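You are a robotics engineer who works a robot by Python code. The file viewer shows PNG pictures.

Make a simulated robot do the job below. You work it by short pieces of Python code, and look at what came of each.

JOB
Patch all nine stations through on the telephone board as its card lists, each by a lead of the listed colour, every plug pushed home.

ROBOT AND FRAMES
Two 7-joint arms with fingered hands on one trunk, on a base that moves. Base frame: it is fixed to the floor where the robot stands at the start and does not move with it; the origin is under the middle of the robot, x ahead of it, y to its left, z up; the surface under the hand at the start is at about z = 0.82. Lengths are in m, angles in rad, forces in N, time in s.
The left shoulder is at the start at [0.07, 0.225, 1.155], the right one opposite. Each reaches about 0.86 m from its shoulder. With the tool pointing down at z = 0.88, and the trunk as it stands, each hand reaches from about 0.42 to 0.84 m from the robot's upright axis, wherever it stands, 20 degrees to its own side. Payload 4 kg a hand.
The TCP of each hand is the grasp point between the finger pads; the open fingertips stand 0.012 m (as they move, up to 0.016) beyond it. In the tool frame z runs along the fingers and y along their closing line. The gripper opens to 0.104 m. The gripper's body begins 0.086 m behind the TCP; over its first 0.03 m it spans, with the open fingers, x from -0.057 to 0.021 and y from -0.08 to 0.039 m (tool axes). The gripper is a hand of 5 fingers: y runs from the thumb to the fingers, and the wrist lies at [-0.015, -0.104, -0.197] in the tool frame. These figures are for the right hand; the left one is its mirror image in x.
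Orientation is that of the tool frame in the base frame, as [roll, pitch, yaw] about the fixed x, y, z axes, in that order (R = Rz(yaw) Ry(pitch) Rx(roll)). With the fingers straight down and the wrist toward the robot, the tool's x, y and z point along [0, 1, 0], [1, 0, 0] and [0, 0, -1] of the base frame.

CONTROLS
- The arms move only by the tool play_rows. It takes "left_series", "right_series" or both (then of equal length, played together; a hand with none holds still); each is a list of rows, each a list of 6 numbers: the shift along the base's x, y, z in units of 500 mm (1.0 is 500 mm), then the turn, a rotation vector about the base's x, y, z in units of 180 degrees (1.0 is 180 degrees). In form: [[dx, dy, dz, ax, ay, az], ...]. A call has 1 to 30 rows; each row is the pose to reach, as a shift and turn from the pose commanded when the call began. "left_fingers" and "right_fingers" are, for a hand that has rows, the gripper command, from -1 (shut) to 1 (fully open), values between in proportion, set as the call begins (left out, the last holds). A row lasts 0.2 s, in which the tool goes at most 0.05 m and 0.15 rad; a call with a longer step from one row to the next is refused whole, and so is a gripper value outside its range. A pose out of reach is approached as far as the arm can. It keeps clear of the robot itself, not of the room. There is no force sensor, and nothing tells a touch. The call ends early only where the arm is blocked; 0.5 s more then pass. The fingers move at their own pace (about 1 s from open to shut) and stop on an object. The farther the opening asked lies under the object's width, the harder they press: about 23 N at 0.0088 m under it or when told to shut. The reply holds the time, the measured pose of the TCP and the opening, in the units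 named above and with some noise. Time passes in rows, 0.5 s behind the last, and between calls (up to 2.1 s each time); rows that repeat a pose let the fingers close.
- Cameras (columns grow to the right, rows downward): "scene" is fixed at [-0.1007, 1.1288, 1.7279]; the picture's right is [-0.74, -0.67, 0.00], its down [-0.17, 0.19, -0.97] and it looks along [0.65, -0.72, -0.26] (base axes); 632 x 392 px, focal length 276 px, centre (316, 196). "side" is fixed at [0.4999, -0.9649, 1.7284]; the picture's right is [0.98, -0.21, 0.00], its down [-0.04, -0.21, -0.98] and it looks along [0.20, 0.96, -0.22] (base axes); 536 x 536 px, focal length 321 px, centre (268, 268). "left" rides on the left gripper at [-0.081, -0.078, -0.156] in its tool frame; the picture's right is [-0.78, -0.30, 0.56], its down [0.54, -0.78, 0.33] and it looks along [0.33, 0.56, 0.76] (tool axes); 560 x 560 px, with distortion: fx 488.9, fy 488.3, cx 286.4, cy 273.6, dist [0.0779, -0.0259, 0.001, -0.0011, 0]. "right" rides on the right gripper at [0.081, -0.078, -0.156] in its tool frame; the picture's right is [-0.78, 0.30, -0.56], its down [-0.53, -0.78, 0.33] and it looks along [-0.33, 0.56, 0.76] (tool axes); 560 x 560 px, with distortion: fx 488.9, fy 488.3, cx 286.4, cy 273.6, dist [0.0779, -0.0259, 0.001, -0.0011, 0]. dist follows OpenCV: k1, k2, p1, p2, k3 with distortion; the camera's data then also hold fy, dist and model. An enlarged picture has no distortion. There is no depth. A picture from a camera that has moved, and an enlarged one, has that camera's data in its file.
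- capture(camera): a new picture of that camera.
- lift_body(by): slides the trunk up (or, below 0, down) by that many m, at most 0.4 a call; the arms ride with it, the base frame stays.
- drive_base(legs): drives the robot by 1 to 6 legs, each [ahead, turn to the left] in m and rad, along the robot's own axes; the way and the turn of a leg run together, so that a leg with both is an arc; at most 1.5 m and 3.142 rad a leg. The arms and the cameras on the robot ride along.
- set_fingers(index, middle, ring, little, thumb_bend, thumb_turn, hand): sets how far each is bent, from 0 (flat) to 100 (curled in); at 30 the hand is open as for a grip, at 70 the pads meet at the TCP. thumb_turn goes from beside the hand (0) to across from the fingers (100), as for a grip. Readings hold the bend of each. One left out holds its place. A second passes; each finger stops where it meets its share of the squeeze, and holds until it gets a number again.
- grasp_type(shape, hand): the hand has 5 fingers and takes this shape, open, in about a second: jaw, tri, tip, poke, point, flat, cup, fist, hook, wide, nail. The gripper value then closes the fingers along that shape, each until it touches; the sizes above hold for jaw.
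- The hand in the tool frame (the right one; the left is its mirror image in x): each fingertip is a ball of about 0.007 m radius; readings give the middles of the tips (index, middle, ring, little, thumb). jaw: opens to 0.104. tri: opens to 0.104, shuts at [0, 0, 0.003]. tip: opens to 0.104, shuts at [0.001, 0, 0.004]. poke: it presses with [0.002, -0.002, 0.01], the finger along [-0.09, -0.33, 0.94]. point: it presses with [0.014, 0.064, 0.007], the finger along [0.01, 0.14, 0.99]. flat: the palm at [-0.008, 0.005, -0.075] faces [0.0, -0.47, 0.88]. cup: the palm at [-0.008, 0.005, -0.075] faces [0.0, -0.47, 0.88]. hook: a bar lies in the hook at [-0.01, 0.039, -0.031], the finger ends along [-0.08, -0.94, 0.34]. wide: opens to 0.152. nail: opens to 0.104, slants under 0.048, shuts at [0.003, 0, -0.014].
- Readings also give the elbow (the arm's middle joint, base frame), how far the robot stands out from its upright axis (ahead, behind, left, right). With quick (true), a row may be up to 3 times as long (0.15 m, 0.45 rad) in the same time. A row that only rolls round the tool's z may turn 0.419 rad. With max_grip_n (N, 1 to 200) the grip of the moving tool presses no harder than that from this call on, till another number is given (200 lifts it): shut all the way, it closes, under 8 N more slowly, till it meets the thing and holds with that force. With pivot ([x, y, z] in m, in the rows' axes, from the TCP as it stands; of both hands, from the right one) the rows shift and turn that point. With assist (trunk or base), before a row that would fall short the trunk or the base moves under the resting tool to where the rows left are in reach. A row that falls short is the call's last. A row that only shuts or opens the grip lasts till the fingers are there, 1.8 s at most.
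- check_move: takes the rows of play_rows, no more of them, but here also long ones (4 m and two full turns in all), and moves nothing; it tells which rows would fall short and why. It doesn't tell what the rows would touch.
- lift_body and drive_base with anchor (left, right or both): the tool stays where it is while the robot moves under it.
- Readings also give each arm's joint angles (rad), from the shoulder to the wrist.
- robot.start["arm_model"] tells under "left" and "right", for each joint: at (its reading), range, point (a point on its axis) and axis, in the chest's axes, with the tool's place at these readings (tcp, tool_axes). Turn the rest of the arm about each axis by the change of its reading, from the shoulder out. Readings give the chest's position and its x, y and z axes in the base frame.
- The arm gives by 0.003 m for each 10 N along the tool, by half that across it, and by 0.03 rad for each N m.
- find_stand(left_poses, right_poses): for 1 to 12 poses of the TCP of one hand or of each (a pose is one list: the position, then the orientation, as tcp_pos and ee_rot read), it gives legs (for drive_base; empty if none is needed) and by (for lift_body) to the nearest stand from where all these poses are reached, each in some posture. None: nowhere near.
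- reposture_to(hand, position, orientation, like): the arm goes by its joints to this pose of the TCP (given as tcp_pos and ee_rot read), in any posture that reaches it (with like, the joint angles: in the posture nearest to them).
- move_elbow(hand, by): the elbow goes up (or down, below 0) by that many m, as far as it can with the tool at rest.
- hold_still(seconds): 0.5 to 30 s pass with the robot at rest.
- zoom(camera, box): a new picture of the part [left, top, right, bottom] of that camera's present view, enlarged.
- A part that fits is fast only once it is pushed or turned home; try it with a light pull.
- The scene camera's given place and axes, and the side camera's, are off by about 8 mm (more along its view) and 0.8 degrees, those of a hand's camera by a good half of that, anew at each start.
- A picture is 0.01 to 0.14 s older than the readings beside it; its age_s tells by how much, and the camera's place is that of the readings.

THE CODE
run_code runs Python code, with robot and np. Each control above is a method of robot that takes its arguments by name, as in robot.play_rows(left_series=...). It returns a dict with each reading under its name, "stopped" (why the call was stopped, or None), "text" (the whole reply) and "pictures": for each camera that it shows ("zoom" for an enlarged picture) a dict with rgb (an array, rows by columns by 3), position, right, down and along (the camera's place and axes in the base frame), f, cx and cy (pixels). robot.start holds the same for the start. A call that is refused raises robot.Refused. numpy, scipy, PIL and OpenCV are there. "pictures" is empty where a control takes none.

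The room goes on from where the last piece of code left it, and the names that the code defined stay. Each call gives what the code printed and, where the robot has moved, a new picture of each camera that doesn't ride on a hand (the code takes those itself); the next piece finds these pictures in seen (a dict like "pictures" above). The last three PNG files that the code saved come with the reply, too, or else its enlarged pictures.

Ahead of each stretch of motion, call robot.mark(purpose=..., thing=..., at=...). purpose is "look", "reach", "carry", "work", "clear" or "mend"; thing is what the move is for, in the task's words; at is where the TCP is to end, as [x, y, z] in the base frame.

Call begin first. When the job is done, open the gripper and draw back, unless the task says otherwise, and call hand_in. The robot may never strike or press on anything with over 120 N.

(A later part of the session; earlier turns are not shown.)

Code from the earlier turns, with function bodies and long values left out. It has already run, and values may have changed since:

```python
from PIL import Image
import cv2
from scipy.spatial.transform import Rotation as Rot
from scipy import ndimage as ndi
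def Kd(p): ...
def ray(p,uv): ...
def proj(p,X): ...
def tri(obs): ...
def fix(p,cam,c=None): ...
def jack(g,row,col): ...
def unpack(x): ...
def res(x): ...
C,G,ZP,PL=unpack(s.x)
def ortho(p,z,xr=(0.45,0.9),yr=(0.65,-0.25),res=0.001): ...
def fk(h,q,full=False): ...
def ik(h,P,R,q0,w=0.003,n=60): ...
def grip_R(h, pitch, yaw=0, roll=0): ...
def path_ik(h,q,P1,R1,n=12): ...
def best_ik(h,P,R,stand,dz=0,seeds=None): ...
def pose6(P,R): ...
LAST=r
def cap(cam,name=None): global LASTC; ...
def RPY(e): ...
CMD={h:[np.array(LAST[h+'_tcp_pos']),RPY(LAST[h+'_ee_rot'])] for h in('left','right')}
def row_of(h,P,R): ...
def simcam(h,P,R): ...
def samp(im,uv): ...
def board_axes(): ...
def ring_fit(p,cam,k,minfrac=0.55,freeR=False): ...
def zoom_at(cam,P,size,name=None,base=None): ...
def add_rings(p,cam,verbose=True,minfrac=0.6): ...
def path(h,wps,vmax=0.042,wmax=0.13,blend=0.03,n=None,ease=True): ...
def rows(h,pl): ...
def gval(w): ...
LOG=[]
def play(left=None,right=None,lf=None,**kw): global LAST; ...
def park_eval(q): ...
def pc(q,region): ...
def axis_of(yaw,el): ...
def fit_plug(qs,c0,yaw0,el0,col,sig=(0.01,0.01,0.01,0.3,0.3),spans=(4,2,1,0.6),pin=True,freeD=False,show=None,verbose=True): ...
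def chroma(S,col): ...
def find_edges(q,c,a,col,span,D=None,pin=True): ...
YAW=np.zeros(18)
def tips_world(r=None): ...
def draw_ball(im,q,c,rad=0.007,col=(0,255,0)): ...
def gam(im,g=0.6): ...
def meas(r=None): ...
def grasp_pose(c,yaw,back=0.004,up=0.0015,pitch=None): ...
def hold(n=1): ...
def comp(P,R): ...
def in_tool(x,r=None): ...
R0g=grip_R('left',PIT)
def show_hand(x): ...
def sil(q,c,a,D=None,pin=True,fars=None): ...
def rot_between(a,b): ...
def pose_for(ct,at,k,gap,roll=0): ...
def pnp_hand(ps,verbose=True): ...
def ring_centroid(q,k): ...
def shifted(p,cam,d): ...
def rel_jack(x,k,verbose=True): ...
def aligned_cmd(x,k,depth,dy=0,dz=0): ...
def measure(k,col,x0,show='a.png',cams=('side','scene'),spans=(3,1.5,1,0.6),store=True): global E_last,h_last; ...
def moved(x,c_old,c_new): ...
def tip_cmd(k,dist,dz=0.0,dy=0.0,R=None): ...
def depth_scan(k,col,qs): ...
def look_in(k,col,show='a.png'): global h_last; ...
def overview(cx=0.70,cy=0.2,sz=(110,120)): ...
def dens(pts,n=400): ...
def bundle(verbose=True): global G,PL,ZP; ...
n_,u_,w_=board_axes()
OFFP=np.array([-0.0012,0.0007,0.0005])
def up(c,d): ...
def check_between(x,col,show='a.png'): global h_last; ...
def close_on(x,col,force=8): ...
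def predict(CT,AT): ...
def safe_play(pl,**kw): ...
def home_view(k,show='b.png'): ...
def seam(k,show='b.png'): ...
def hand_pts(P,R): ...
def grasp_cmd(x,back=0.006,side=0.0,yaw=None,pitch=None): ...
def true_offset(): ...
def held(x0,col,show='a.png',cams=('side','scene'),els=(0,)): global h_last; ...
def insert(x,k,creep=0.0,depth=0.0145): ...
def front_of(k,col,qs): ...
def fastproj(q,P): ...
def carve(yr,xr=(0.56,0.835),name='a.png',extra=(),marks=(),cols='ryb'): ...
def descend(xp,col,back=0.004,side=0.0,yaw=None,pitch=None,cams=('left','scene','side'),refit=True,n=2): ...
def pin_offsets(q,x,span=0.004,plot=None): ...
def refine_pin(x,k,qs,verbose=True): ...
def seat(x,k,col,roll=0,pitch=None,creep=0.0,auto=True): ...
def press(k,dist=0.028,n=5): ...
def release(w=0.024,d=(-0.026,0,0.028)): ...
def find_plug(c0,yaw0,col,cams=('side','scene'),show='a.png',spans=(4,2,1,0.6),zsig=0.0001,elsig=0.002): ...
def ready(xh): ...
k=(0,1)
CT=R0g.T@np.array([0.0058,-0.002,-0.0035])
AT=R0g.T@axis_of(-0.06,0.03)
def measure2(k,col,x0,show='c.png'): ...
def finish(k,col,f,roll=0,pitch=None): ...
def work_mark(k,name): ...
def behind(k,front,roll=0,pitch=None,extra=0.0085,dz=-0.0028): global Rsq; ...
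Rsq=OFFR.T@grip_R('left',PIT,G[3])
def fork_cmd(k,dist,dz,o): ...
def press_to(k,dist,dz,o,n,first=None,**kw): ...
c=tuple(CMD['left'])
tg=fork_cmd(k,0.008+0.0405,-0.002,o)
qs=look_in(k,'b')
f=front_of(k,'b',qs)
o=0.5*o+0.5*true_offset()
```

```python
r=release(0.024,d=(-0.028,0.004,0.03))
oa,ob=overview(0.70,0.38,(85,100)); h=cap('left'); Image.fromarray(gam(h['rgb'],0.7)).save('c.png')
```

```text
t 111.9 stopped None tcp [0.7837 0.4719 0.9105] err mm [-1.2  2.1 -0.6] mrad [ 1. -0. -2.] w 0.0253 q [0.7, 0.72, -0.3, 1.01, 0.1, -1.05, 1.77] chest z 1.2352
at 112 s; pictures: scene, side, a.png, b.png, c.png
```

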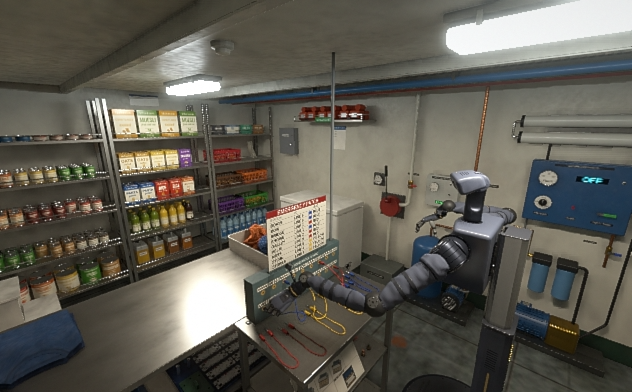

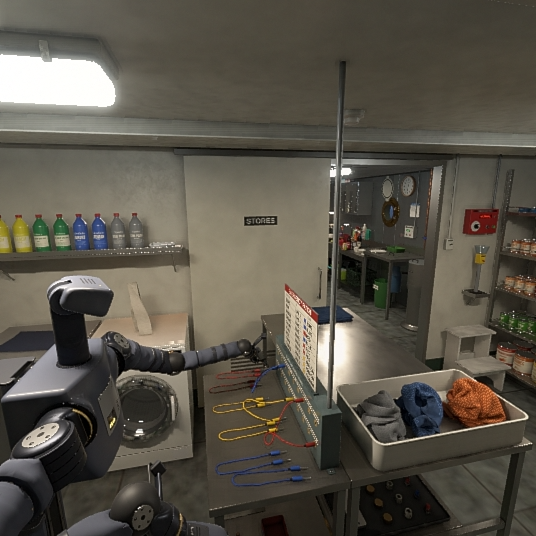

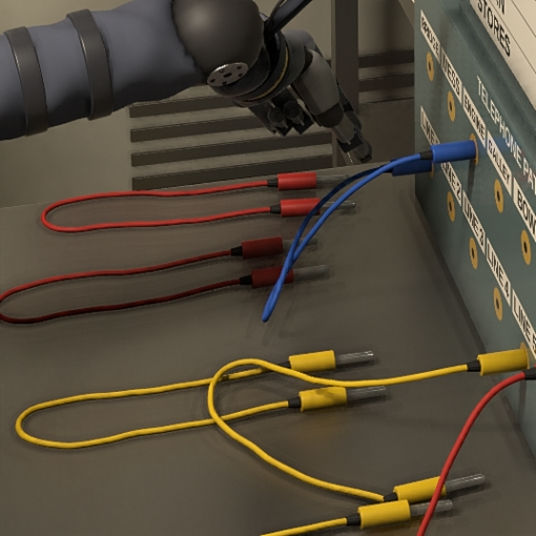

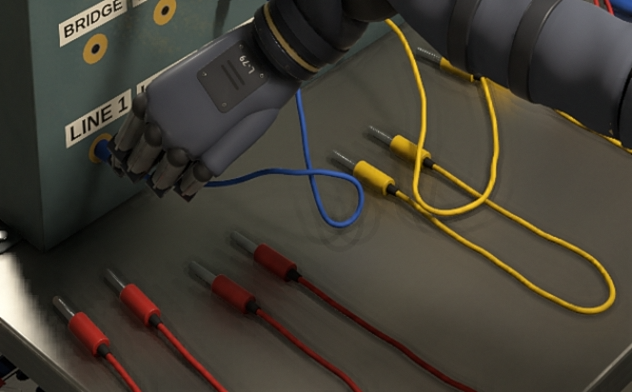

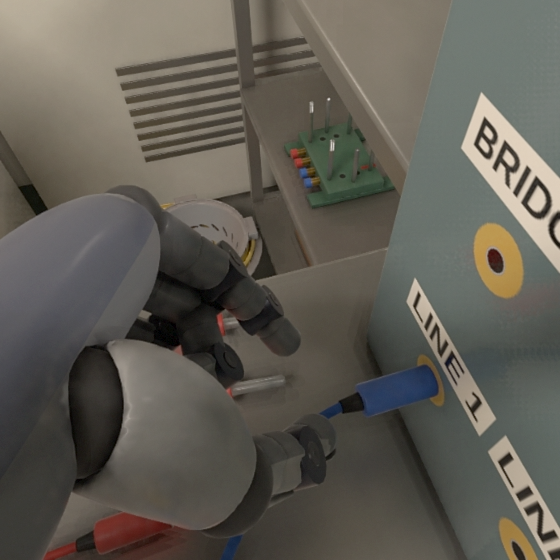

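```python
def trace(qa,A,qb,B,step=28):
    A=dens(A);B=dens(B)
    RA=np.array([ray(qa,u)[1] for u in A]); RB=np.array([ray(qb,u)[1] for u in B]); b=qb['position']-qa['position']
    Cr=np.cross(RA[:,None],RB[None]); Dm=np.abs((Cr@b)/np.linalg.norm(Cr,axis=2))
    acc=np.full(Dm.shape,1e9); acc[0]=Dm[0]
    for i in range(1,len(A)): acc[i]=Dm[i]+ndi.minimum_filter1d(acc[i-1],7,origin=3,mode='nearest')
    j=acc[-1].argmin(); js=[j]
    for i in range(len(A)-1,0,-1): lo=max(0,j-6); j=lo+acc[i-1,lo:j+1].argmin(); js.append(j)
    js=js[::-1]; return np.array([np.r_[tri([(qa,A[i]),(qb,B[js[i]])])[0],Dm[i,js[i]]] for i in range(0,400,step)])
qa=fix(oa,'side'); qb=fix(ob,'scene')
print(trace(qa,[(350,181),(318,210),(298,245),(280,280),(266,308),(265,319),(272,310),(283,283),(298,255),(335,210),(355,193)],qb,[(205,183),(270,172),(330,174),(358,185),(358,210),(340,225),(322,210),(310,170),(302,125),(298,90)]))
for i in (0,1,2,3): print(i,find_plug(np.r_[PL[i],ZP],YAW[i],'r',show=None)[:4])
```

```text
[[0.7669 0.4394 0.8835 0.0182]
 [0.7582 0.4391 0.8801 0.0006]
 [0.7428 0.4161 0.8812 0.0001]
 [0.7298 0.3951 0.8791 0.0001]
 [0.7186 0.3765 0.8744 0.    ]
 [0.7079 0.3604 0.8687 0.0001]
 [0.6977 0.3488 0.8628 0.0002]
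 [0.6905 0.3464 0.8458 0.0001]
 [0.7011 0.3683 0.8368 0.    ]
 [0.7079 0.3731 0.8498 0.0003]
 [0.7154 0.3726 0.8658 0.    ]
 [0.7244 0.3686 0.8833 0.0002]
 [0.7343 0.3638 0.8997 0.0002]
 [0.7449 0.357  0.9158 0.0001]
 [0.7528 0.3559 0.9222 0.013 ]]
plug [0.7498 0.5525 0.8289] yaw -0.097 el -0.003 sd mm [0.09 0.03 0.03] [0.002 0.002] n [83, 56] inl 106 
0 [ 0.7498  0.5525  0.8289 -0.0972]
plug [0.7458 0.5117 0.8291] yaw -0.098 el 0.000 sd mm [0.07 0.03 0.03] [0.002 0.002] n [70, 63] inl 105 
1 [ 0.7458  0.5117  0.8291 -0.0979]
plug [0.7056 0.4602 0.8285] yaw 0.029 el 0.000 sd mm [0.05 0.04 0.04] [0.002 0.002] n [66, 64] inl 107 
2 [0.7056 0.4602 0.8285 0.0292]
plug [0.7068 0.4192 0.8287] yaw 0.032 el 0.000 sd mm [0.05 0.04 0.04] [0.002 0.001] n [58, 66] inl 110 
3 [0.7068 0.4192 0.8287 0.0321]
at 112 s; pictures: 568_zoom.png, 569_zoom.png, 570_zoom.png
```

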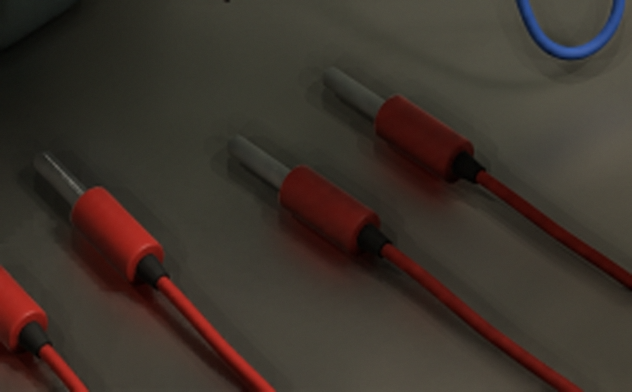

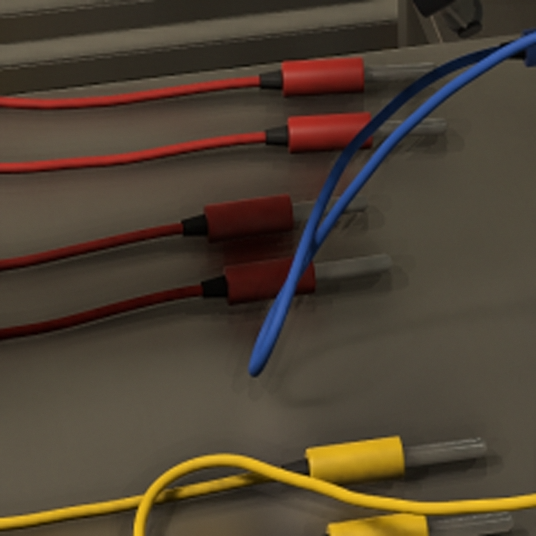

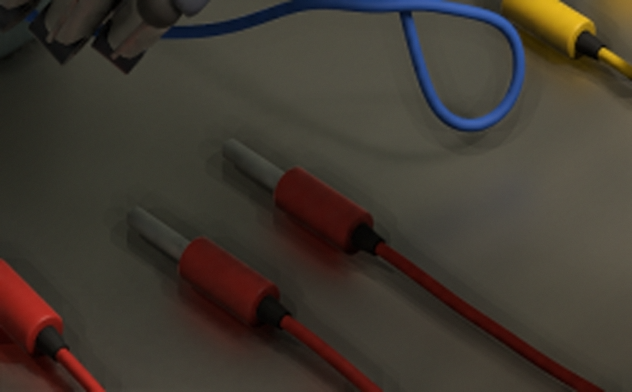

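```python
def approach(wps,xp,col,name,w=0.023,back=0.005,side=0.0,yaw=None,pitch=None,hover=0.02,blend=0.02,pre=None):
    yaw=xp[3]+0.03 if yaw is None else yaw
    g=grasp_cmd(xp,back=back,side=side,yaw=yaw,pitch=pitch); robot.mark(purpose='reach',thing=name,at=g[0].tolist())
    w_=[(np.array(p,float),g[1]) if len(p)==3 else p for p in wps]+[up(g,np.array(d,float)) for d in (pre or [])]+[up(g,[0,0,hover])]
    pl=path('left',w_,blend=blend,vmax=0.04); return safe_play(pl,lf=gval(w))
def grip(xp,col,back=0.005,side=0.0,yaw=None,pitch=None,cams=('left','scene','side')):
    yaw=xp[3]+0.03 if yaw is None else yaw
    xp,xh=descend(xp,col,back=back,side=side,yaw=yaw,pitch=pitch,cams=cams)
    if not ready(xh): return None
    return close_on(xp,col)
xp=np.array([0.7068,0.4192,ZP,0.032,0])
approach([(0.735,0.465,0.925)],xp,'r','red lead for BRIDGE, first plug',pre=[(-0.008,0.008,0.075)])
xh=grip(xp,'r')
```

```text
t 113.5 stopped None tcp [0.7001 0.4194 0.8516] err mm [-0.4  0.4  1.1] mrad [ 1. -3. -5.] w 0.0227 q [0.3, 0.76, -0.22, 1.42, 0.01, -1.19, 2.03] chest z 1.2364
pnp [] [0. 0. 0. 0. 0. 0.] res px None
offset [-0.4  0.4  1.1]
plug [0.7069 0.4193 0.8286] yaw 0.033 el 0.004 sd mm [0.04 0.03 0.07] [0.001 0.003] n [70, 30, 62] inl 118 
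t 114.3 stopped None tcp [0.7003 0.4204 0.8318] err mm [0.2 1.1 1.5] mrad [-0. -3. -6.] w 0.0229 q [0.3, 0.74, -0.25, 1.36, -0.01, -1.14, 2.06] chest z 1.2366
[[0.7022 0.4393 0.8291]
 [0.7039 0.4013 0.831 ]]
in hand (fwd,left,up mm from TCP) [ 7.48 -2.58 -2.46] axis [ 1.    -0.022 -0.01 ] tipmid [ 2.7 -0.3 -1.7]
t 115.4 stopped None tcp [0.7    0.4203 0.8315] err mm [-0.1  1.   1.2] mrad [-0. -3. -6.] w 0.0095 q [0.3, 0.74, -0.25, 1.37, -0.01, -1.14, 2.06] chest z 1.2366
[-0.0011, 0.0097, 0.004] [-0.001, -0.0141, 0.0035]
in hand (fwd,left,up mm from TCP) [ 8.01 -4.03 -2.71] axis [ 0.999 -0.005 -0.049] tipmid [ 3.  -2.2 -2.5]
at 115 s; pictures: scene, side, b.png, a.png
```

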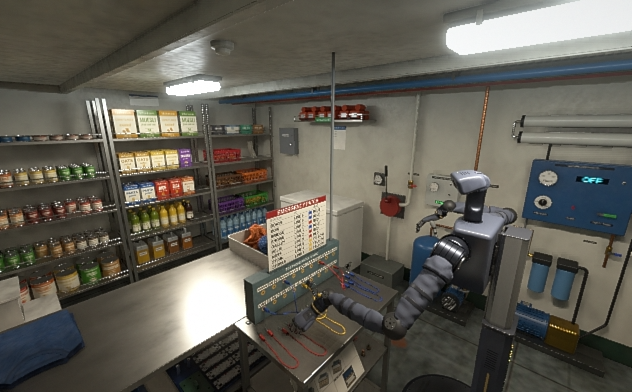

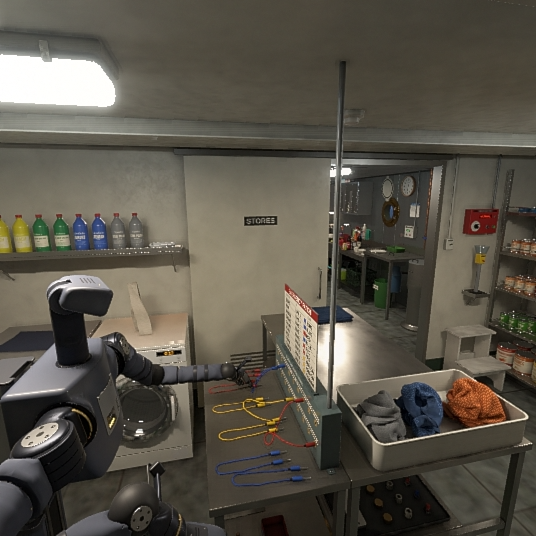

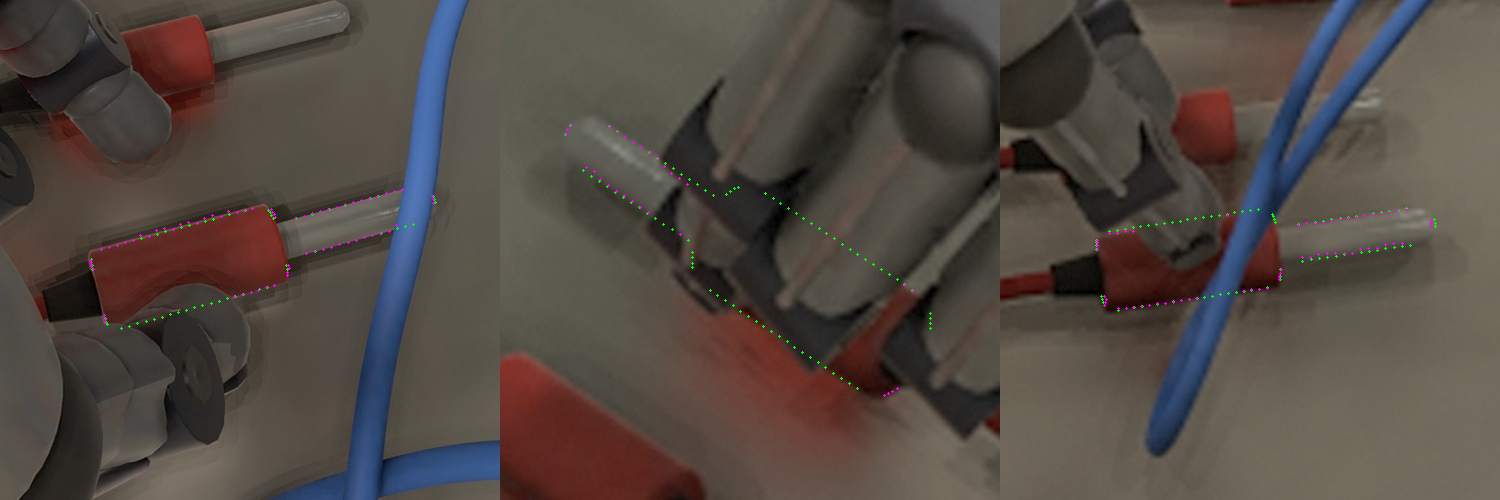

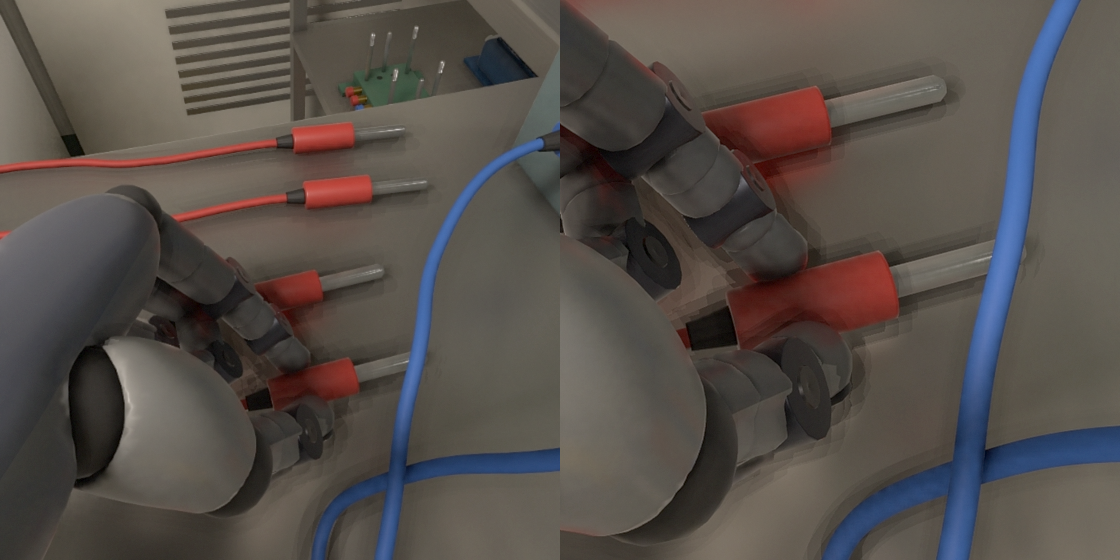

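```python
def carry(k,col,wps,name,ct=(0.0075,-0.0025,-0.0035),ay=-0.02,ae=0.02,roll=0,blend=0.018,gap=0.007,lift=(0,0,0.022),last=(-0.012,0,0.004),vmax=0.038):
    global CT,AT
    CT=R0g.T@np.array(ct); AT=R0g.T@axis_of(ay,ae)
    Pi,Ri=pose_for(CT,AT,k,gap,roll=roll); ci=comp(Pi,Ri); c=tuple(CMD['left'])
    robot.mark(purpose='carry',thing=name,at=Pi.tolist())
    w_=[up(c,lift)]+[(np.array(p,float),ci[1]) if len(p)==3 else p for p in wps]+[up(ci,last),ci]
    pl=[up(c,[0,0,0.002])]+path('left',w_,blend=blend,vmax=vmax); r=safe_play(pl); print(len(pl),r['left_fingertips'][0],r['left_fingertips'][4])
    return measure2(k,col,predict(CT,AT))
k=(0,3)
x=carry(k,'r',[(0.675,0.415,0.89),(0.678,0.38,0.912),(0.69,0.305,0.912),(0.765,0.305,0.898)],'red lead, plug for LINE 3',lift=(-0.01,0,0.02),last=(-0.008,-0.008,0.003))
overview(0.72,0.38,(85,100));
```

```text
t 117.9 stopped None tcp [0.7844 0.3357 0.8852] err mm [-2.4 -0.5  0.4] mrad [-1. -0. -4.] w 0.0079 q [0.61, 0.57, -0.39, 1.26, -0.08, -1.32, 1.99] chest z 1.2363
10 [-0.0011, 0.0097, 0.004] [0.0001, -0.0133, 0.0032]
pnp [(0, 3), (0, 1), (0, 2), (1, 2), (0, 2), (0, 3), (0, 2)] [ 1.3 -0.1 -0.5 -0.7  1.6 -0.3] res px 0.3
plug [0.7919 0.3335 0.8792] yaw -0.058 el 0.019 sd mm [0.03 0.05 0.08] [0.002 0.003] n [68, 61, 29] inl 130 
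tip rel jack mm (in,left,up) [-8.3  -4.19 -1.58] yaw -0.068 el 0.019
pin refine mm [-0.11  0.06] [-0.001  0.   ] res [ 0.03  0.03 -0.04 -0.14  0.12 -0.07]
tip rel jack mm (in,left,up) [-8.3  -4.31 -1.51] yaw -0.069 el 0.020
pin refine mm [-0.09  0.03] [-0.001  0.   ] res [ 0.02  0.03 -0.03 -0.13  0.09 -0.05]
tip rel jack mm (in,left,up) [-8.3  -4.3  -1.54] yaw -0.070 el 0.020
in hand (fwd,left,up mm from TCP) [ 7.62 -2.43 -5.86] axis [ 0.995 -0.086  0.041] tipmid [ 2.5 -1.8 -2.7]
at 118 s; pictures: scene, side, c.png, a.png, b.png
```

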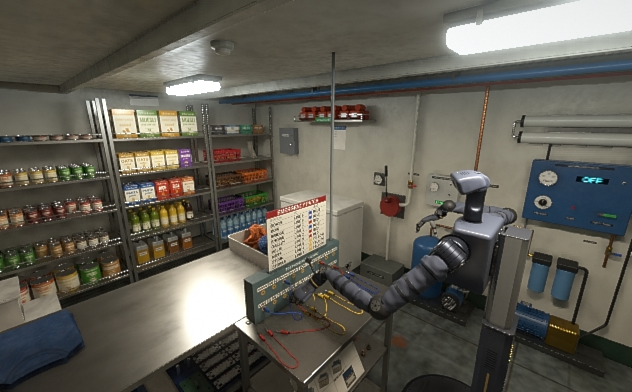

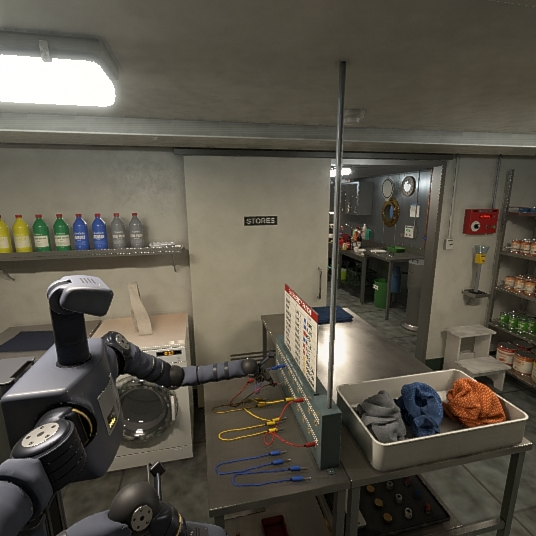

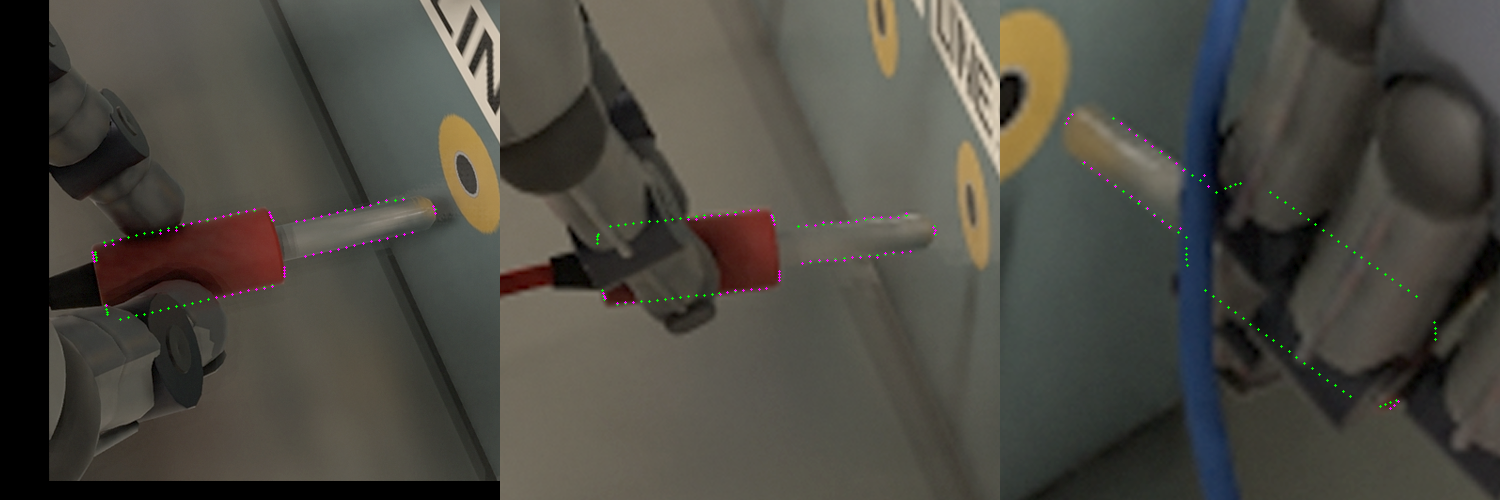

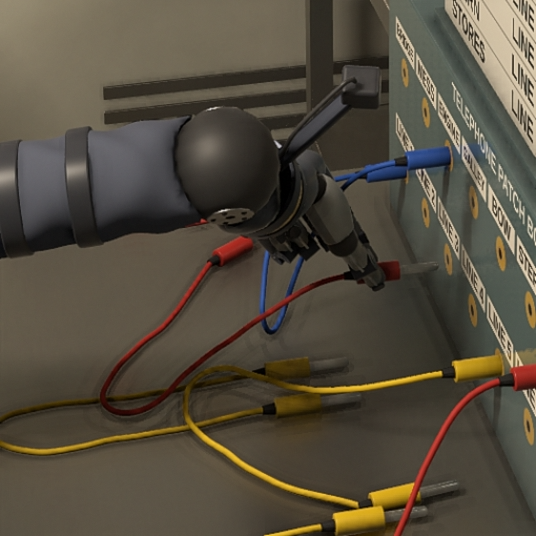

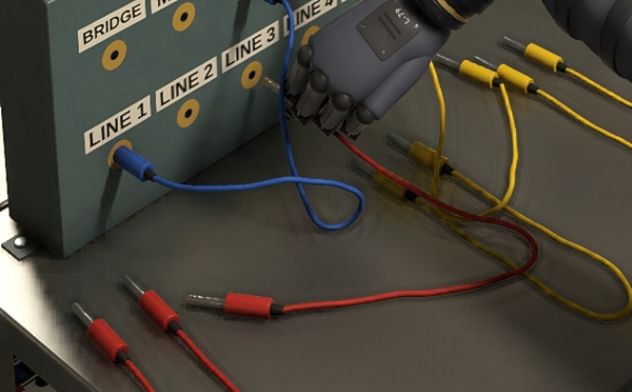

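```python
k=(0,3); col='r'
work_mark(k,'red plug into LINE 3')
insert(x,k)
qs=look_in(k,col); f=front_of(k,col,qs); print(f)
```

```text
t 120.0 stopped None tcp [0.8068 0.3387 0.8885] err mm [-2.6  1.7  1.2] mrad [ 3. -0. -1.] w 0.0041 q [0.73, 0.51, -0.44, 1.09, -0.11, -1.33, 2.02] chest z 1.2339
left [(np.float64(51.7), np.float64(20.0)), (np.float64(5.5), np.float64(0.2))]; side [(np.float64(74.2), np.float64(61.0)), (np.float64(52.2), np.float64(45.5)), (np.float64(32.2), np.float64(19.5)), (np.float64(3.2), np.float64(-0.0))]; scene [(np.float64(58.5), np.float64(55.5)), (np.float64(12.0), np.float64(-0.0))]; 
0.019874999999999962
at 120 s; pictures: scene, side, a.png
```

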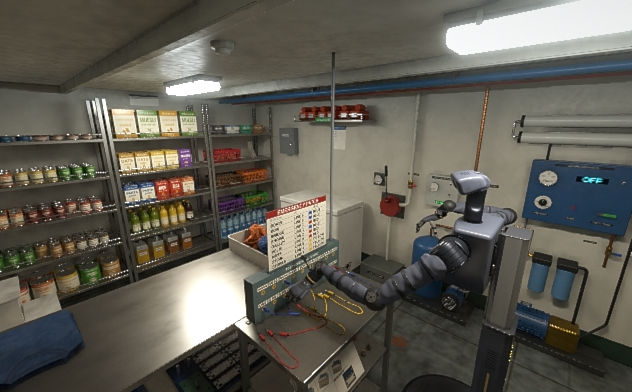

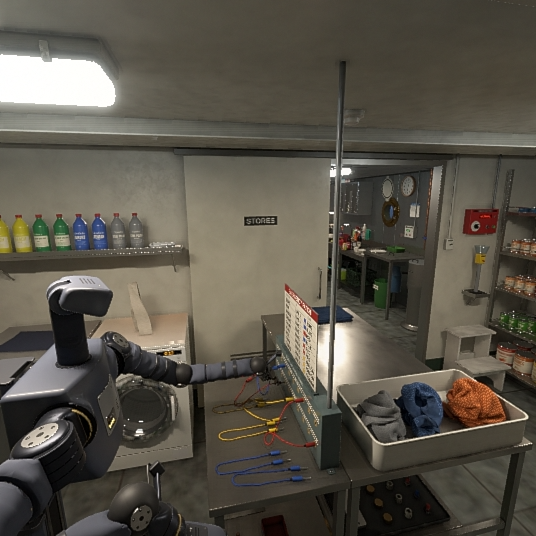

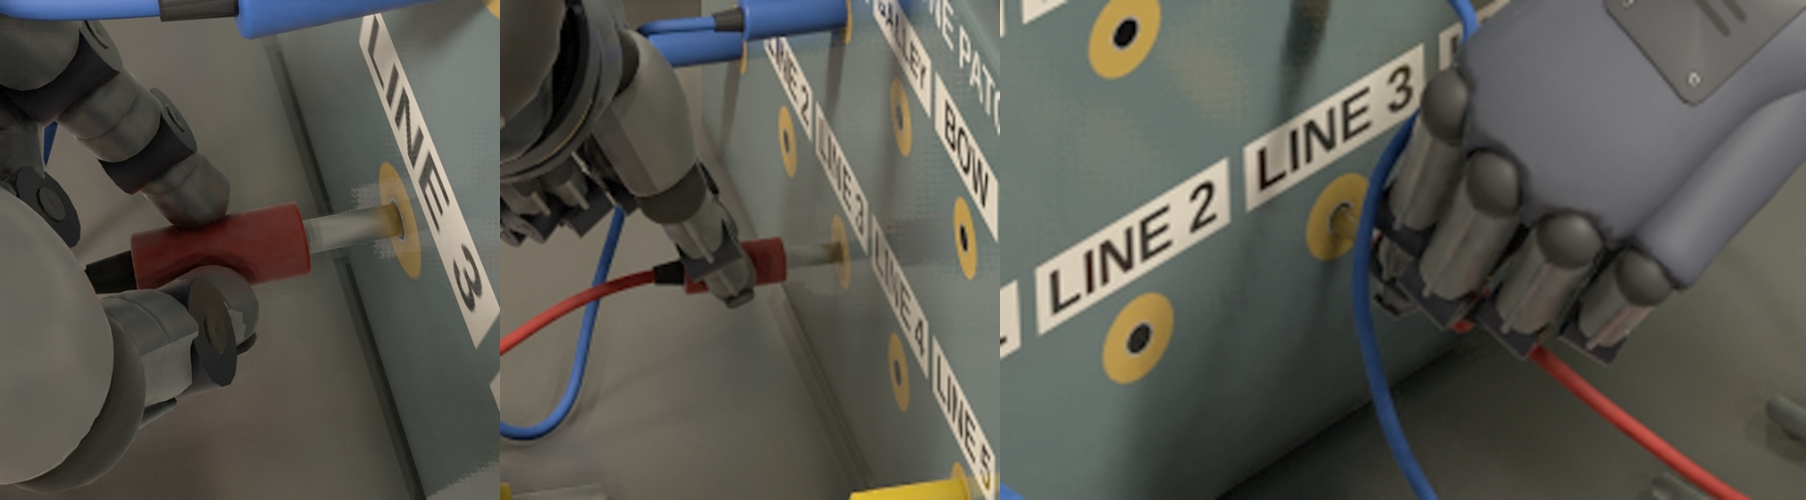

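```python
behind(k,f); o=true_offset(); print(np.round(o*1000,1)); o=np.clip(o,-0.004,0.004)
r=press_to(k,0.045,-0.003,o,3,first=fork_cmd(k,f+0.0395,-0.0028,o),lf=gval(0.003),max_grip_n=20)
qs=look_in(k,col); f2=front_of(k,col,qs); print(f2)
```

```text
t 121.7 stopped None tcp [0.7832 0.3334 0.8793] err mm [-1.3 -1.2 -1.6] mrad [-1.  2. -4.] w 0.0224 q [0.59, 0.58, -0.41, 1.27, -0.06, -1.29, 2.0] chest z 1.2356
pnp [(0, 1), (1, 2), (0, 3), (0, 1), (1, 2), (0, 2)] [ 1.2  0.9 -0.3  0.  -1.2 -0.9] res px 0.2
[-0.9 -0.6 -0. ]
t 123.0 stopped None tcp [0.7966 0.3378 0.8811] err mm [-3.   1.8 -0.1] mrad [-1.  5.  2.] w 0.0048 q [0.64, 0.56, -0.41, 1.2, -0.07, -1.26, 1.99] chest z 1.2356
defl [-2.1  2.4 -0.1] tips [[-44.4, 11.6, -1.9], [-48.9, -8.1, -4.0]]
left [(np.float64(63.7), np.float64(54.5)), (np.float64(45.2), np.float64(13.2)), (np.float64(5.0), np.float64(-0.0))]; side [(np.float64(74.2), np.float64(65.5)), (np.float64(47.5), np.float64(13.5)), (np.float64(3.2), np.float64(-0.0))]; scene [(np.float64(23.5), np.float64(-0.0))]; 
0.013249999999999956
at 123 s; pictures: scene, side, a.png
```

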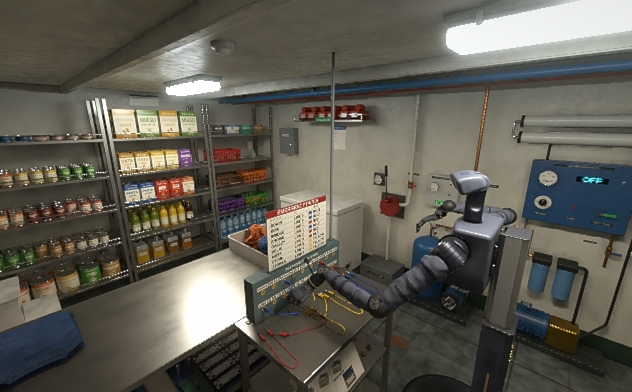

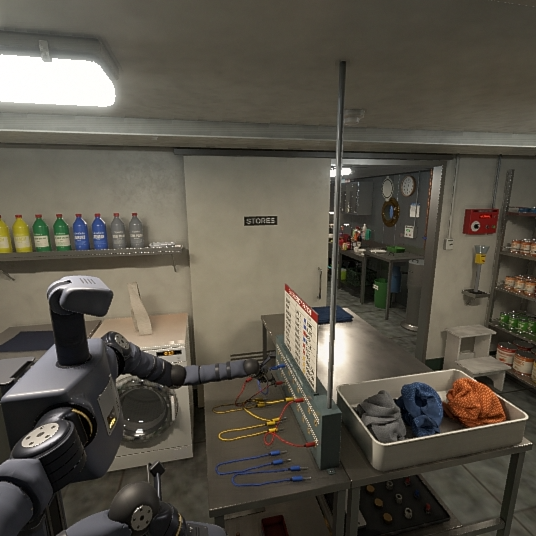

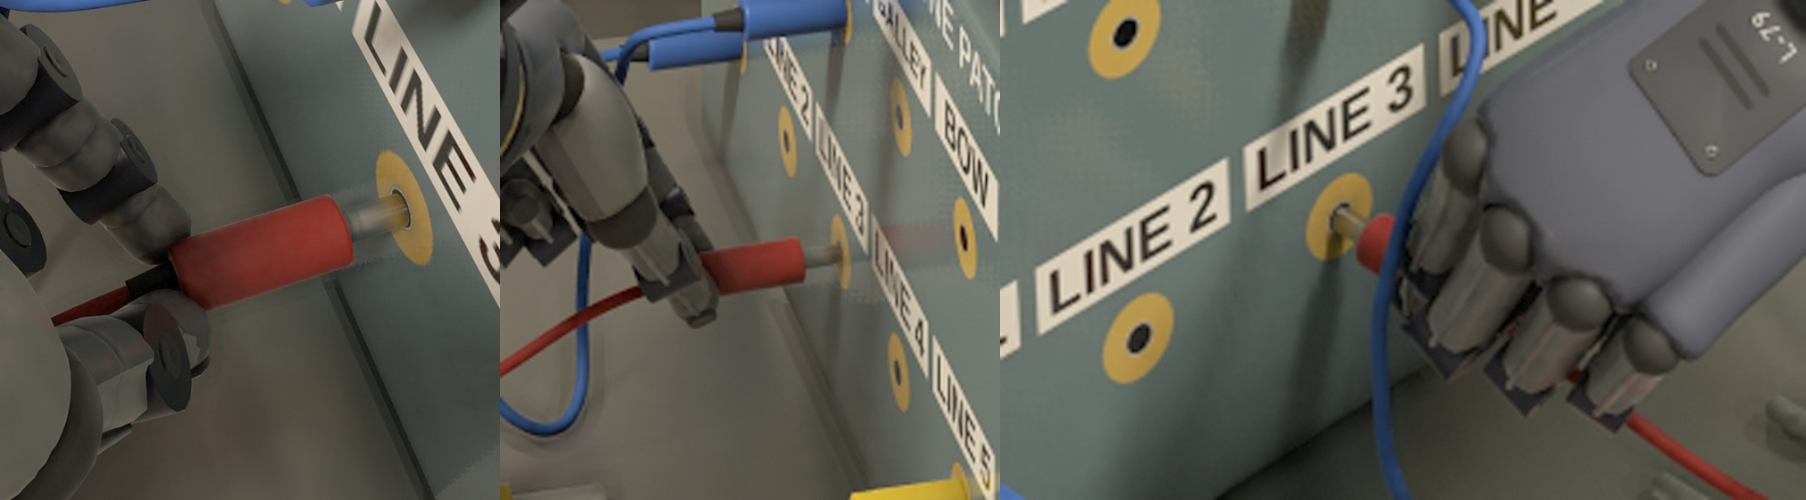

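```python
o2=true_offset(); print(np.round(o2*1000,1))
J=jack(G,*k); p=zoom_at('left',J-0.045*n_,130,'b.png')
q=fix(p,'left'); im=gam(p['rgb'],0.7).copy()
for d in (0,0.013,0.045,0.06):
    uv=proj(q,J-d*n_)[0]; cv2.circle(im,(int(uv[0]),int(uv[1])),4,(0,255,0),-1)
Image.fromarray(im).save('b.png')
print(LAST['left_fingertips'])
```

```text
pnp [(0, 1), (1, 2), (0, 3), (1, 3)] [ 1.1  0.4 -0.1 -0.6  0.7 -0.7] res px 0.2
[-3.7  1.2  0.1]
[[-0.0035, 0.0088, 0.0041], [0.0084, -0.0042, -0.0504], [0.0245, -0.0067, -0.058], [0.036, -0.007, -0.0648], [0.0016, -0.0108, 0.0031]]
at 123 s; pictures: b.png
```

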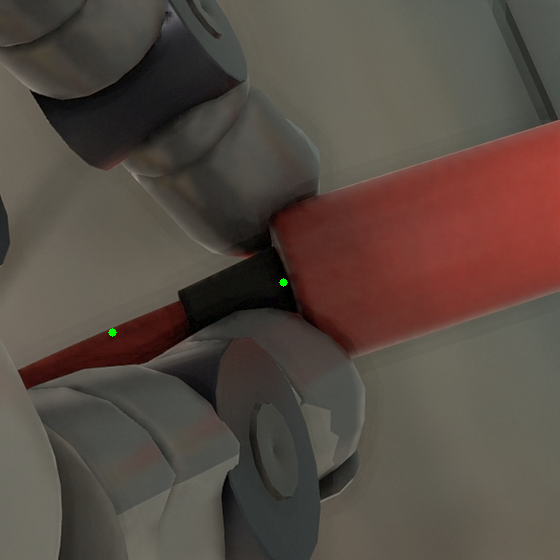

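```python
def fork2(k,dist,dz,o,dy=0.0,dyaw=0.0):
    R=Rot.from_euler('z',dyaw).as_matrix()@Rsq
    P,R=tip_cmd(k,dist,dz=dz,dy=dy,R=R); return P+OFFP-o,R
def push(k,steps,o,**kw):
    pl=[fork2(k,d,dz,o,dy,dw) for d,dz,dy,dw in steps]
    r=play(left=pl,**kw); print('defl',np.round((np.array(r['left_tcp_pos'])-CMD['left'][0]-o)*1000,1),'tips',np.round((tips_world()[[0,4]]-jack(G,*k))*1000,1).tolist()); return r
r=push(k,[(0.0445,-0.0031,-0.0012,0.08),(0.040,-0.0033,-0.0015,0.08),(0.035,-0.0034,-0.0018,0.08),(0.030,-0.0034,-0.002,0.08)],o,max_grip_n=23)
home_view(k,'b.png'); seam(k,'c.png')
```

```text
t 124.4 stopped None tcp [0.8061 0.3373 0.8837] err mm [-8.4  3.3  2.9] mrad [-1. 11.  2.] w 0.0036 q [0.71, 0.5, -0.42, 1.09, -0.13, -1.3, 2.04] chest z 1.2341
defl [-7.6  3.9  2.9] tips [[-37.5, 12.8, -1.2], [-46.1, -10.3, -5.0]]
px/mm 15.8
at 124 s; pictures: scene, side, b.png, c.png
```

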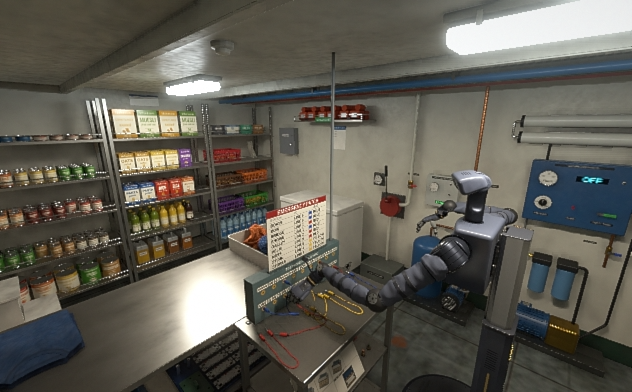

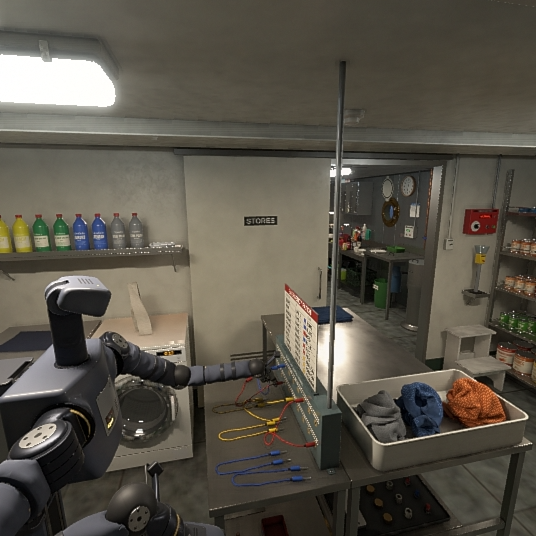

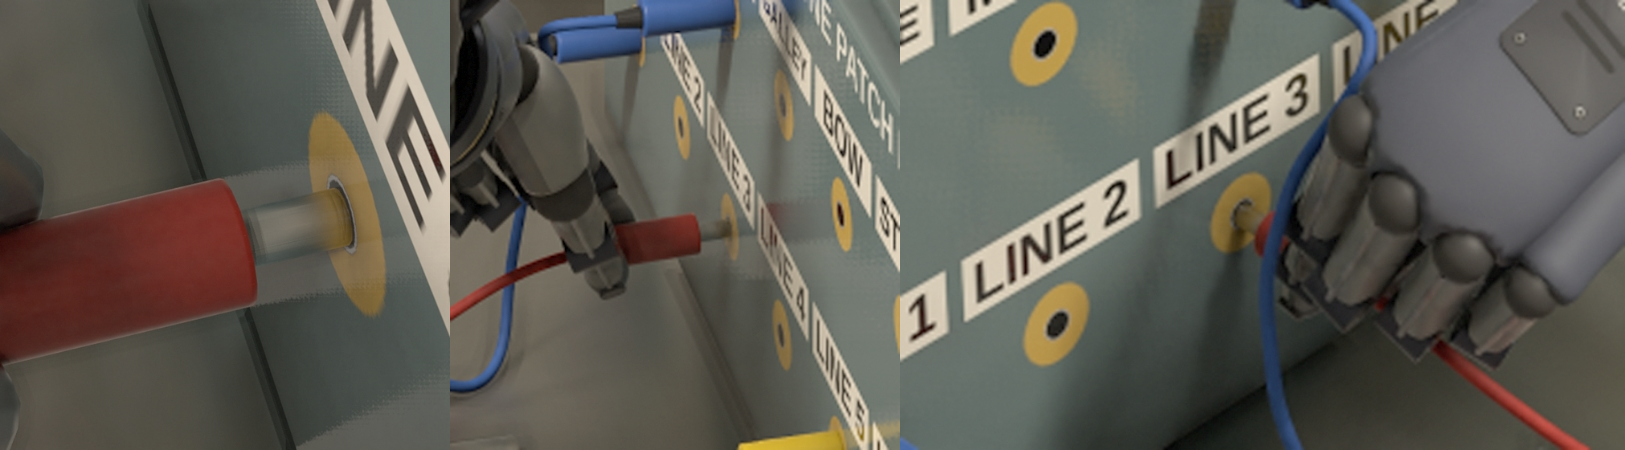

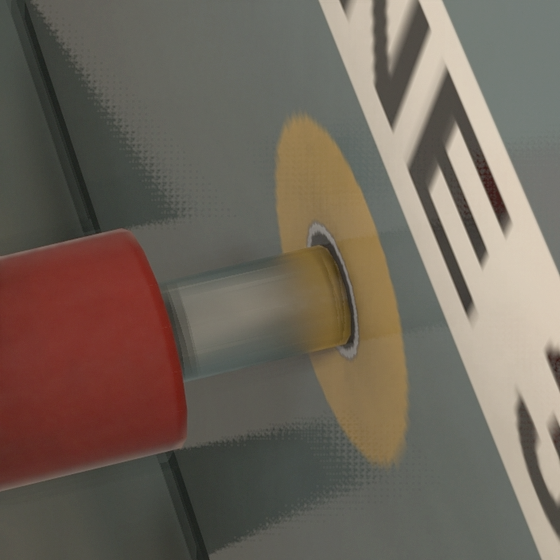

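```python
np.set_printoptions(linewidth=200,suppress=True)
for i,r in enumerate(LOG):
    P=np.array(r['left_tcp_pos'])
    if P[0]>0.775 and P[2]>0.86:
        row=int(P[2]>0.93); c=int(round(5-(P[1]-0.2031)/0.066))
        if 1<=c<=9:
            t=(tips_world(r)[[0,4]]-jack(G,row,c))*1000
            print(i,r['time_s'],(row,c),'idx',np.round(t[0],1),'th',np.round(t[1],1),'sep',round(np.linalg.norm(t[0]-t[1]),1),'w',r['left_grip_width'],'tool',np.round(np.array(r['left_fingertips'])[[0,4]]*1000,1).tolist())
print(LAST['text'])
```

```text
8 22.1 (0, 5) idx [-57.   13.3  -1.2] th [-55.7 -10.8   1.1] sep 24.2 w 0.0106 tool [[-1.0, 12.1, 4.7], [-2.5, -12.0, 3.1]]
9 23.1 (0, 5) idx [-52.3  11.5  -0.4] th [-51.6 -12.4   0.7] sep 23.9 w 0.0113 tool [[-1.0, 11.0, 4.4], [-2.1, -12.9, 3.8]]
10 24.4 (0, 5) idx [-34.5  12.7  -0. ] th [-35.1 -12.1   1.5] sep 24.9 w 0.0105 tool [[-1.0, 11.0, 4.4], [-1.2, -13.8, 2.8]]
11 25.7 (0, 5) idx [-17.2   7.1   7.1] th [-17.3  -5.1   9.2] sep 12.4 w 0.0089 tool [[-2.2, 6.4, 2.7], [-3.2, -5.8, 0.9]]
12 27.4 (0, 5) idx [-54.1  18.7  -3.1] th [-52.5 -18.4  -1.9] sep 37.1 w 0.0217 tool [[0.5, 18.6, 3.8], [-1.1, -18.5, 3.4]]
13 29.7 (0, 5) idx [-39.8   9.5  -0.2] th [-42.3  -7.7  -0.5] sep 17.4 w 0.0063 tool [[-0.8, 7.3, 3.4], [1.7, -9.9, 2.1]]
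14 30.6 (0, 5) idx [-34.4   9.3  -1.2] th [-36.2  -9.5  -1.9] sep 18.9 w 0.0045 tool [[-1.5, 7.3, 3.7], [0.6, -11.5, 3.1]]
15 31.1 (0, 5) idx [-34.    9.3  -0.4] th [-37.2  -9.3  -1.8] sep 19.0 w 0.0033 tool [[-1.5, 7.3, 3.7], [2.2, -11.3, 2.8]]
20 38.4 (1, 7) idx [-60.8  10.3   1.4] th [-60.1 -14.2   2.7] sep 24.5 w 0.0146 tool [[-0.1, 12.7, 3.2], [-0.3, -11.8, 1.8]]
21 40.5 (1, 7) idx [-54.5  12.5   3.4] th [-53.8 -12.    4.6] sep 24.5 w 0.0146 tool [[-0.1, 12.7, 3.2], [-0.3, -11.8, 1.8]]
22 41.9 (1, 7) idx [-35.8  10.9   3.7] th [-34.5 -10.3   3.9] sep 21.2 w 0.013 tool [[-0.7, 11.2, 3.1], [-0.8, -10.0, 2.8]]
23 43.6 (1, 7) idx [-59.1  19.   -1.6] th [-58.5 -17.7  -1.1] sep 36.7 w 0.0212 tool [[-0.3, 18.5, 3.5], [-0.7, -18.2, 3.2]]
24 45.9 (1, 7) idx [-32.8   9.1   0.1] th [-35.9  -8.7   0.8] sep 18.0 w 0.0066 tool [[-0.3, 9.2, 4.2], [2.2, -8.5, 1.8]]
25 47.1 (1, 7) idx [-49.5  23.1  23.6] th [-49.6 -20.4  25. ] sep 43.5 w 0.0296 tool [[-0.1, 21.6, 4.2], [-0.3, -21.9, 2.8]]
26 49.6 (0, 3) idx [-67.5  13.8 -23. ] th [-40.  -20.  -21.7] sep 43.5 w 0.0296 tool [[-0.1, 21.6, 4.2], [-0.3, -21.9, 2.8]]
32 59.4 (0, 9) idx [-56.2  10.2   0.6] th [-57.1 -12.5   6.2] sep 23.4 w 0.0071 tool [[-1.0, 10.2, 3.4], [-0.8, -13.2, 3.5]]
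33 61.1 (0, 9) idx [-34.4  13.2  -1.8] th [-36.   -9.5   3.8] sep 23.4 w 0.0085 tool [[-1.0, 10.2, 3.4], [-0.8, -13.2, 3.5]]
34 63.0 (0, 9) idx [-57.5  18.1  -6.3] th [-57.7 -17.8   4. ] sep 37.4 w 0.02 tool [[0.1, 17.8, 3.8], [-0.2, -19.6, 2.6]]
35 65.6 (0, 9) idx [-34.4  10.   -3.6] th [-35.1  -8.3   0.4] sep 18.7 w 0.004 tool [[-0.8, 8.2, 3.5], [0.3, -10.5, 3.5]]
36 66.9 (1, 9) idx [-55.6  18.4 -28.7] th [-57.7 -17.8 -22.8] sep 36.8 w 0.0225 tool [[-0.1, 17.6, 4.9], [-1.0, -19.1, 2.9]]
40 75.0 (1, 3) idx [-55.5   9.5   1.1] th [-56.8 -13.1   0.9] sep 22.7 w 0.0014 tool [[-1.7, 9.2, 5.1], [0.1, -13.4, 4.2]]
41 76.4 (1, 3) idx [-50.3  10.9   4.1] th [-49.9 -12.3   3.7] sep 23.2 w 0.0027 tool [[-2.1, 9.0, 5.2], [0.2, -14.1, 4.2]]
42 77.8 (1, 3) idx [-36.8  12.6   1.5] th [-36.8  -9.2   2.2] sep 21.8 w 0.0015 tool [[-0.5, 8.9, 5.0], [0.7, -12.8, 3.4]]
43 79.7 (1, 3) idx [-55.8  17.6  -2.2] th [-56.1 -20.   -0.6] sep 37.6 w 0.0219 tool [[0.4, 17.8, 3.9], [0.1, -19.8, 2.3]]
44 82.0 (1, 3) idx [-33.5  10.6   0.5] th [-40.5 -10.4  -3.1] sep 22.4 w 0.0082 tool [[-0.7, 8.8, 3.6], [7.4, -12.1, 2.7]]
45 83.7 (1, 3) idx [-46.   17.3  -2. ] th [-46.9 -16.6  -1.6] sep 33.9 w 0.0217 tool [[0.0, 17.0, 3.8], [0.7, -16.9, 2.7]]
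46 86.2 (1, 3) idx [-37.1   8.9   0.5] th [-41.4  -7.   -1.7] sep 16.7 w 0.0062 tool [[-0.8, 7.0, 2.9], [4.2, -8.9, 2.1]]
47 87.3 (1, 3) idx [-52.8  20.9  23.1] th [-53.5 -21.5  24.3] sep 42.4 w 0.0272 tool [[-0.5, 20.4, 4.2], [-0.3, -22.0, 2.6]]
51 93.4 (0, 7) idx [-35.6  29.2 -20. ] th [-56.5  16.1 -19.1] sep 24.6 w 0.0085 tool [[-1.2, 11.0, 4.1], [-0.7, -13.6, 2.8]]
52 97.3 (0, 1) idx [-55.7  12.3   1.4] th [-54.  -11.6   2.2] sep 24.0 w 0.0069 tool [[-1.2, 11.0, 4.1], [-1.6, -13.0, 3.5]]
53 99.3 (0, 1) idx [-36.8  14.5   1.4] th [-38.6  -9.7   1.9] sep 24.2 w 0.0059 tool [[-1.2, 11.0, 4.1], [-0.4, -13.2, 2.8]]
54 101.2 (0, 1) idx [-59.1  17.   -1.4] th [-59.4 -17.   -0.7] sep 34.0 w 0.018 tool [[-0.4, 16.6, 4.2], [-0.5, -17.4, 3.4]]
55 103.5 (0, 1) idx [-39.3   8.7   5.1] th [-53.6  -5.1  -1.1] sep 20.9 w 0.0048 tool [[-1.8, 6.2, 3.2], [13.6, -7.6, 0.1]]
56 104.8 (0, 1) idx [-57.4  19.5  -4. ] th [-56.7 -17.4  -3.2] sep 36.9 w 0.0216 tool [[0.7, 17.9, 3.5], [-0.2, -19.0, 3.1]]
57 106.2 (0, 1) idx [-47.    9.4  -1.3] th [-48.5  -8.6  -1.6] sep 18.1 w 0.0093 tool [[-1.7, 9.0, 2.7], [-0.1, -9.0, 2.0]]
58 107.5 (0, 1) idx [-36.7  11.8  -1.3] th [-45.2  -8.5  -4.1] sep 22.2 w 0.0073 tool [[-1.0, 10.0, 4.1], [7.8, -10.2, 1.4]]
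59 108.4 (0, 1) idx [-48.4  16.3  -3.1] th [-47.9 -19.4  -1.8] sep 35.7 w 0.0199 tool [[0.0, 16.8, 3.7], [-0.9, -18.9, 2.9]]
60 110.7 (0, 1) idx [-35.1  10.2  -3.5] th [-37.9  -7.8  -4.2] sep 18.2 w 0.0035 tool [[-1.1, 8.3, 4.2], [1.8, -9.6, 3.1]]
61 111.9 (0, 1) idx [-59.   24.   25.9] th [-59.3 -14.5  26. ] sep 38.5 w 0.0253 tool [[-0.1, 19.2, 3.7], [0.3, -19.3, 3.3]]
65 117.9 (0, 3) idx [-58.8  10.4   0.9] th [-59.7 -12.7   0.9] sep 23.0 w 0.0079 tool [[-1.1, 9.7, 4.0], [0.1, -13.3, 3.2]]
66 120.0 (0, 3) idx [-36.3  13.2   2.9] th [-37.8  -9.2   3.1] sep 22.5 w 0.0041 tool [[-1.1, 9.3, 5.5], [1.8, -12.9, 3.3]]
67 121.7 (0, 3) idx [-60.5  16.6  -4.9] th [-60.6 -20.1  -5.1] sep 36.7 w 0.0224 tool [[-0.6, 18.3, 3.5], [-0.2, -18.4, 3.5]]
68 123.0 (0, 3) idx [-44.4  11.6  -1.9] th [-48.9  -8.1  -4. ] sep 20.3 w 0.0048 tool [[-3.5, 8.8, 4.1], [1.6, -10.8, 3.1]]
69 124.4 (0, 3) idx [-37.5  12.8  -1.2] th [-46.1 -10.3  -5. ] sep 24.9 w 0.0036 tool [[-1.0, 10.3, 4.7], [9.9, -11.9, 1.8]]
time_s: 124.4
left_tcp_pos: [0.8061, 0.3373, 0.8837]
left_ee_rot: [3.141, 0.598, -3.05]
left_grip_width: 0.0036
left_shape: tip
left_bend: [65.0, 98.0, 99.0, 100.0, 67.0, 100.0]
left_fingertips: [[-0.001, 0.0103, 0.0047], [0.0092, -0.0043, -0.0537], [0.0253, -0.0056, -0.0624], [0.0359, -0.0064, -0.067], [0.0099, -0.0119, 0.0018]]
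left_joint angles: [0.71, 0.499, -0.424, 1.091, -0.133, -1.297, 2.037]
left_elbow: [0.3852, 0.2376, 1.0244]
right_tcp_pos: [0.4763, -0.521, 1.0606]
right_ee_rot: [3.138, -0.001, 1.581]
right_grip_width: 0.1035
right_shape: jaw
right_bend: [30.0, 30.0, 30.0, 30.0, 30.0, 97.0]
right_fingertips: [[0.0063, 0.0583, 0.0033], [-0.0118, 0.0597, 0.0042], [-0.0278, 0.0587, -0.0004], [-0.0428, 0.0566, -0.0193], [0.0004, -0.0595, 0.0007]]
right_joint angles: [1.751, 1.887, -1.623, 2.443, -1.874, 1.147, -2.522]
right_elbow: [0.1038, -0.6869, 1.2207]
left joints allow a turn about the tool's z of: [2.793, -1.047]
trunk travel left (down, up): [-0.731, 0.209]
robot x, y, heading: [0.1121, -0.1406, 0.007]
stands out: [0.709, 0.27, 0.51, 0.612]
chest position: [0.1102, -0.1404, 1.2341]
chest axes: [[1.0, 0.0081, 0.0031], [-0.0081, 1.0, 0.0004], [-0.0031, -0.0005, 1.0]]
at 124 s; pictures: none, as the robot has not moved
```

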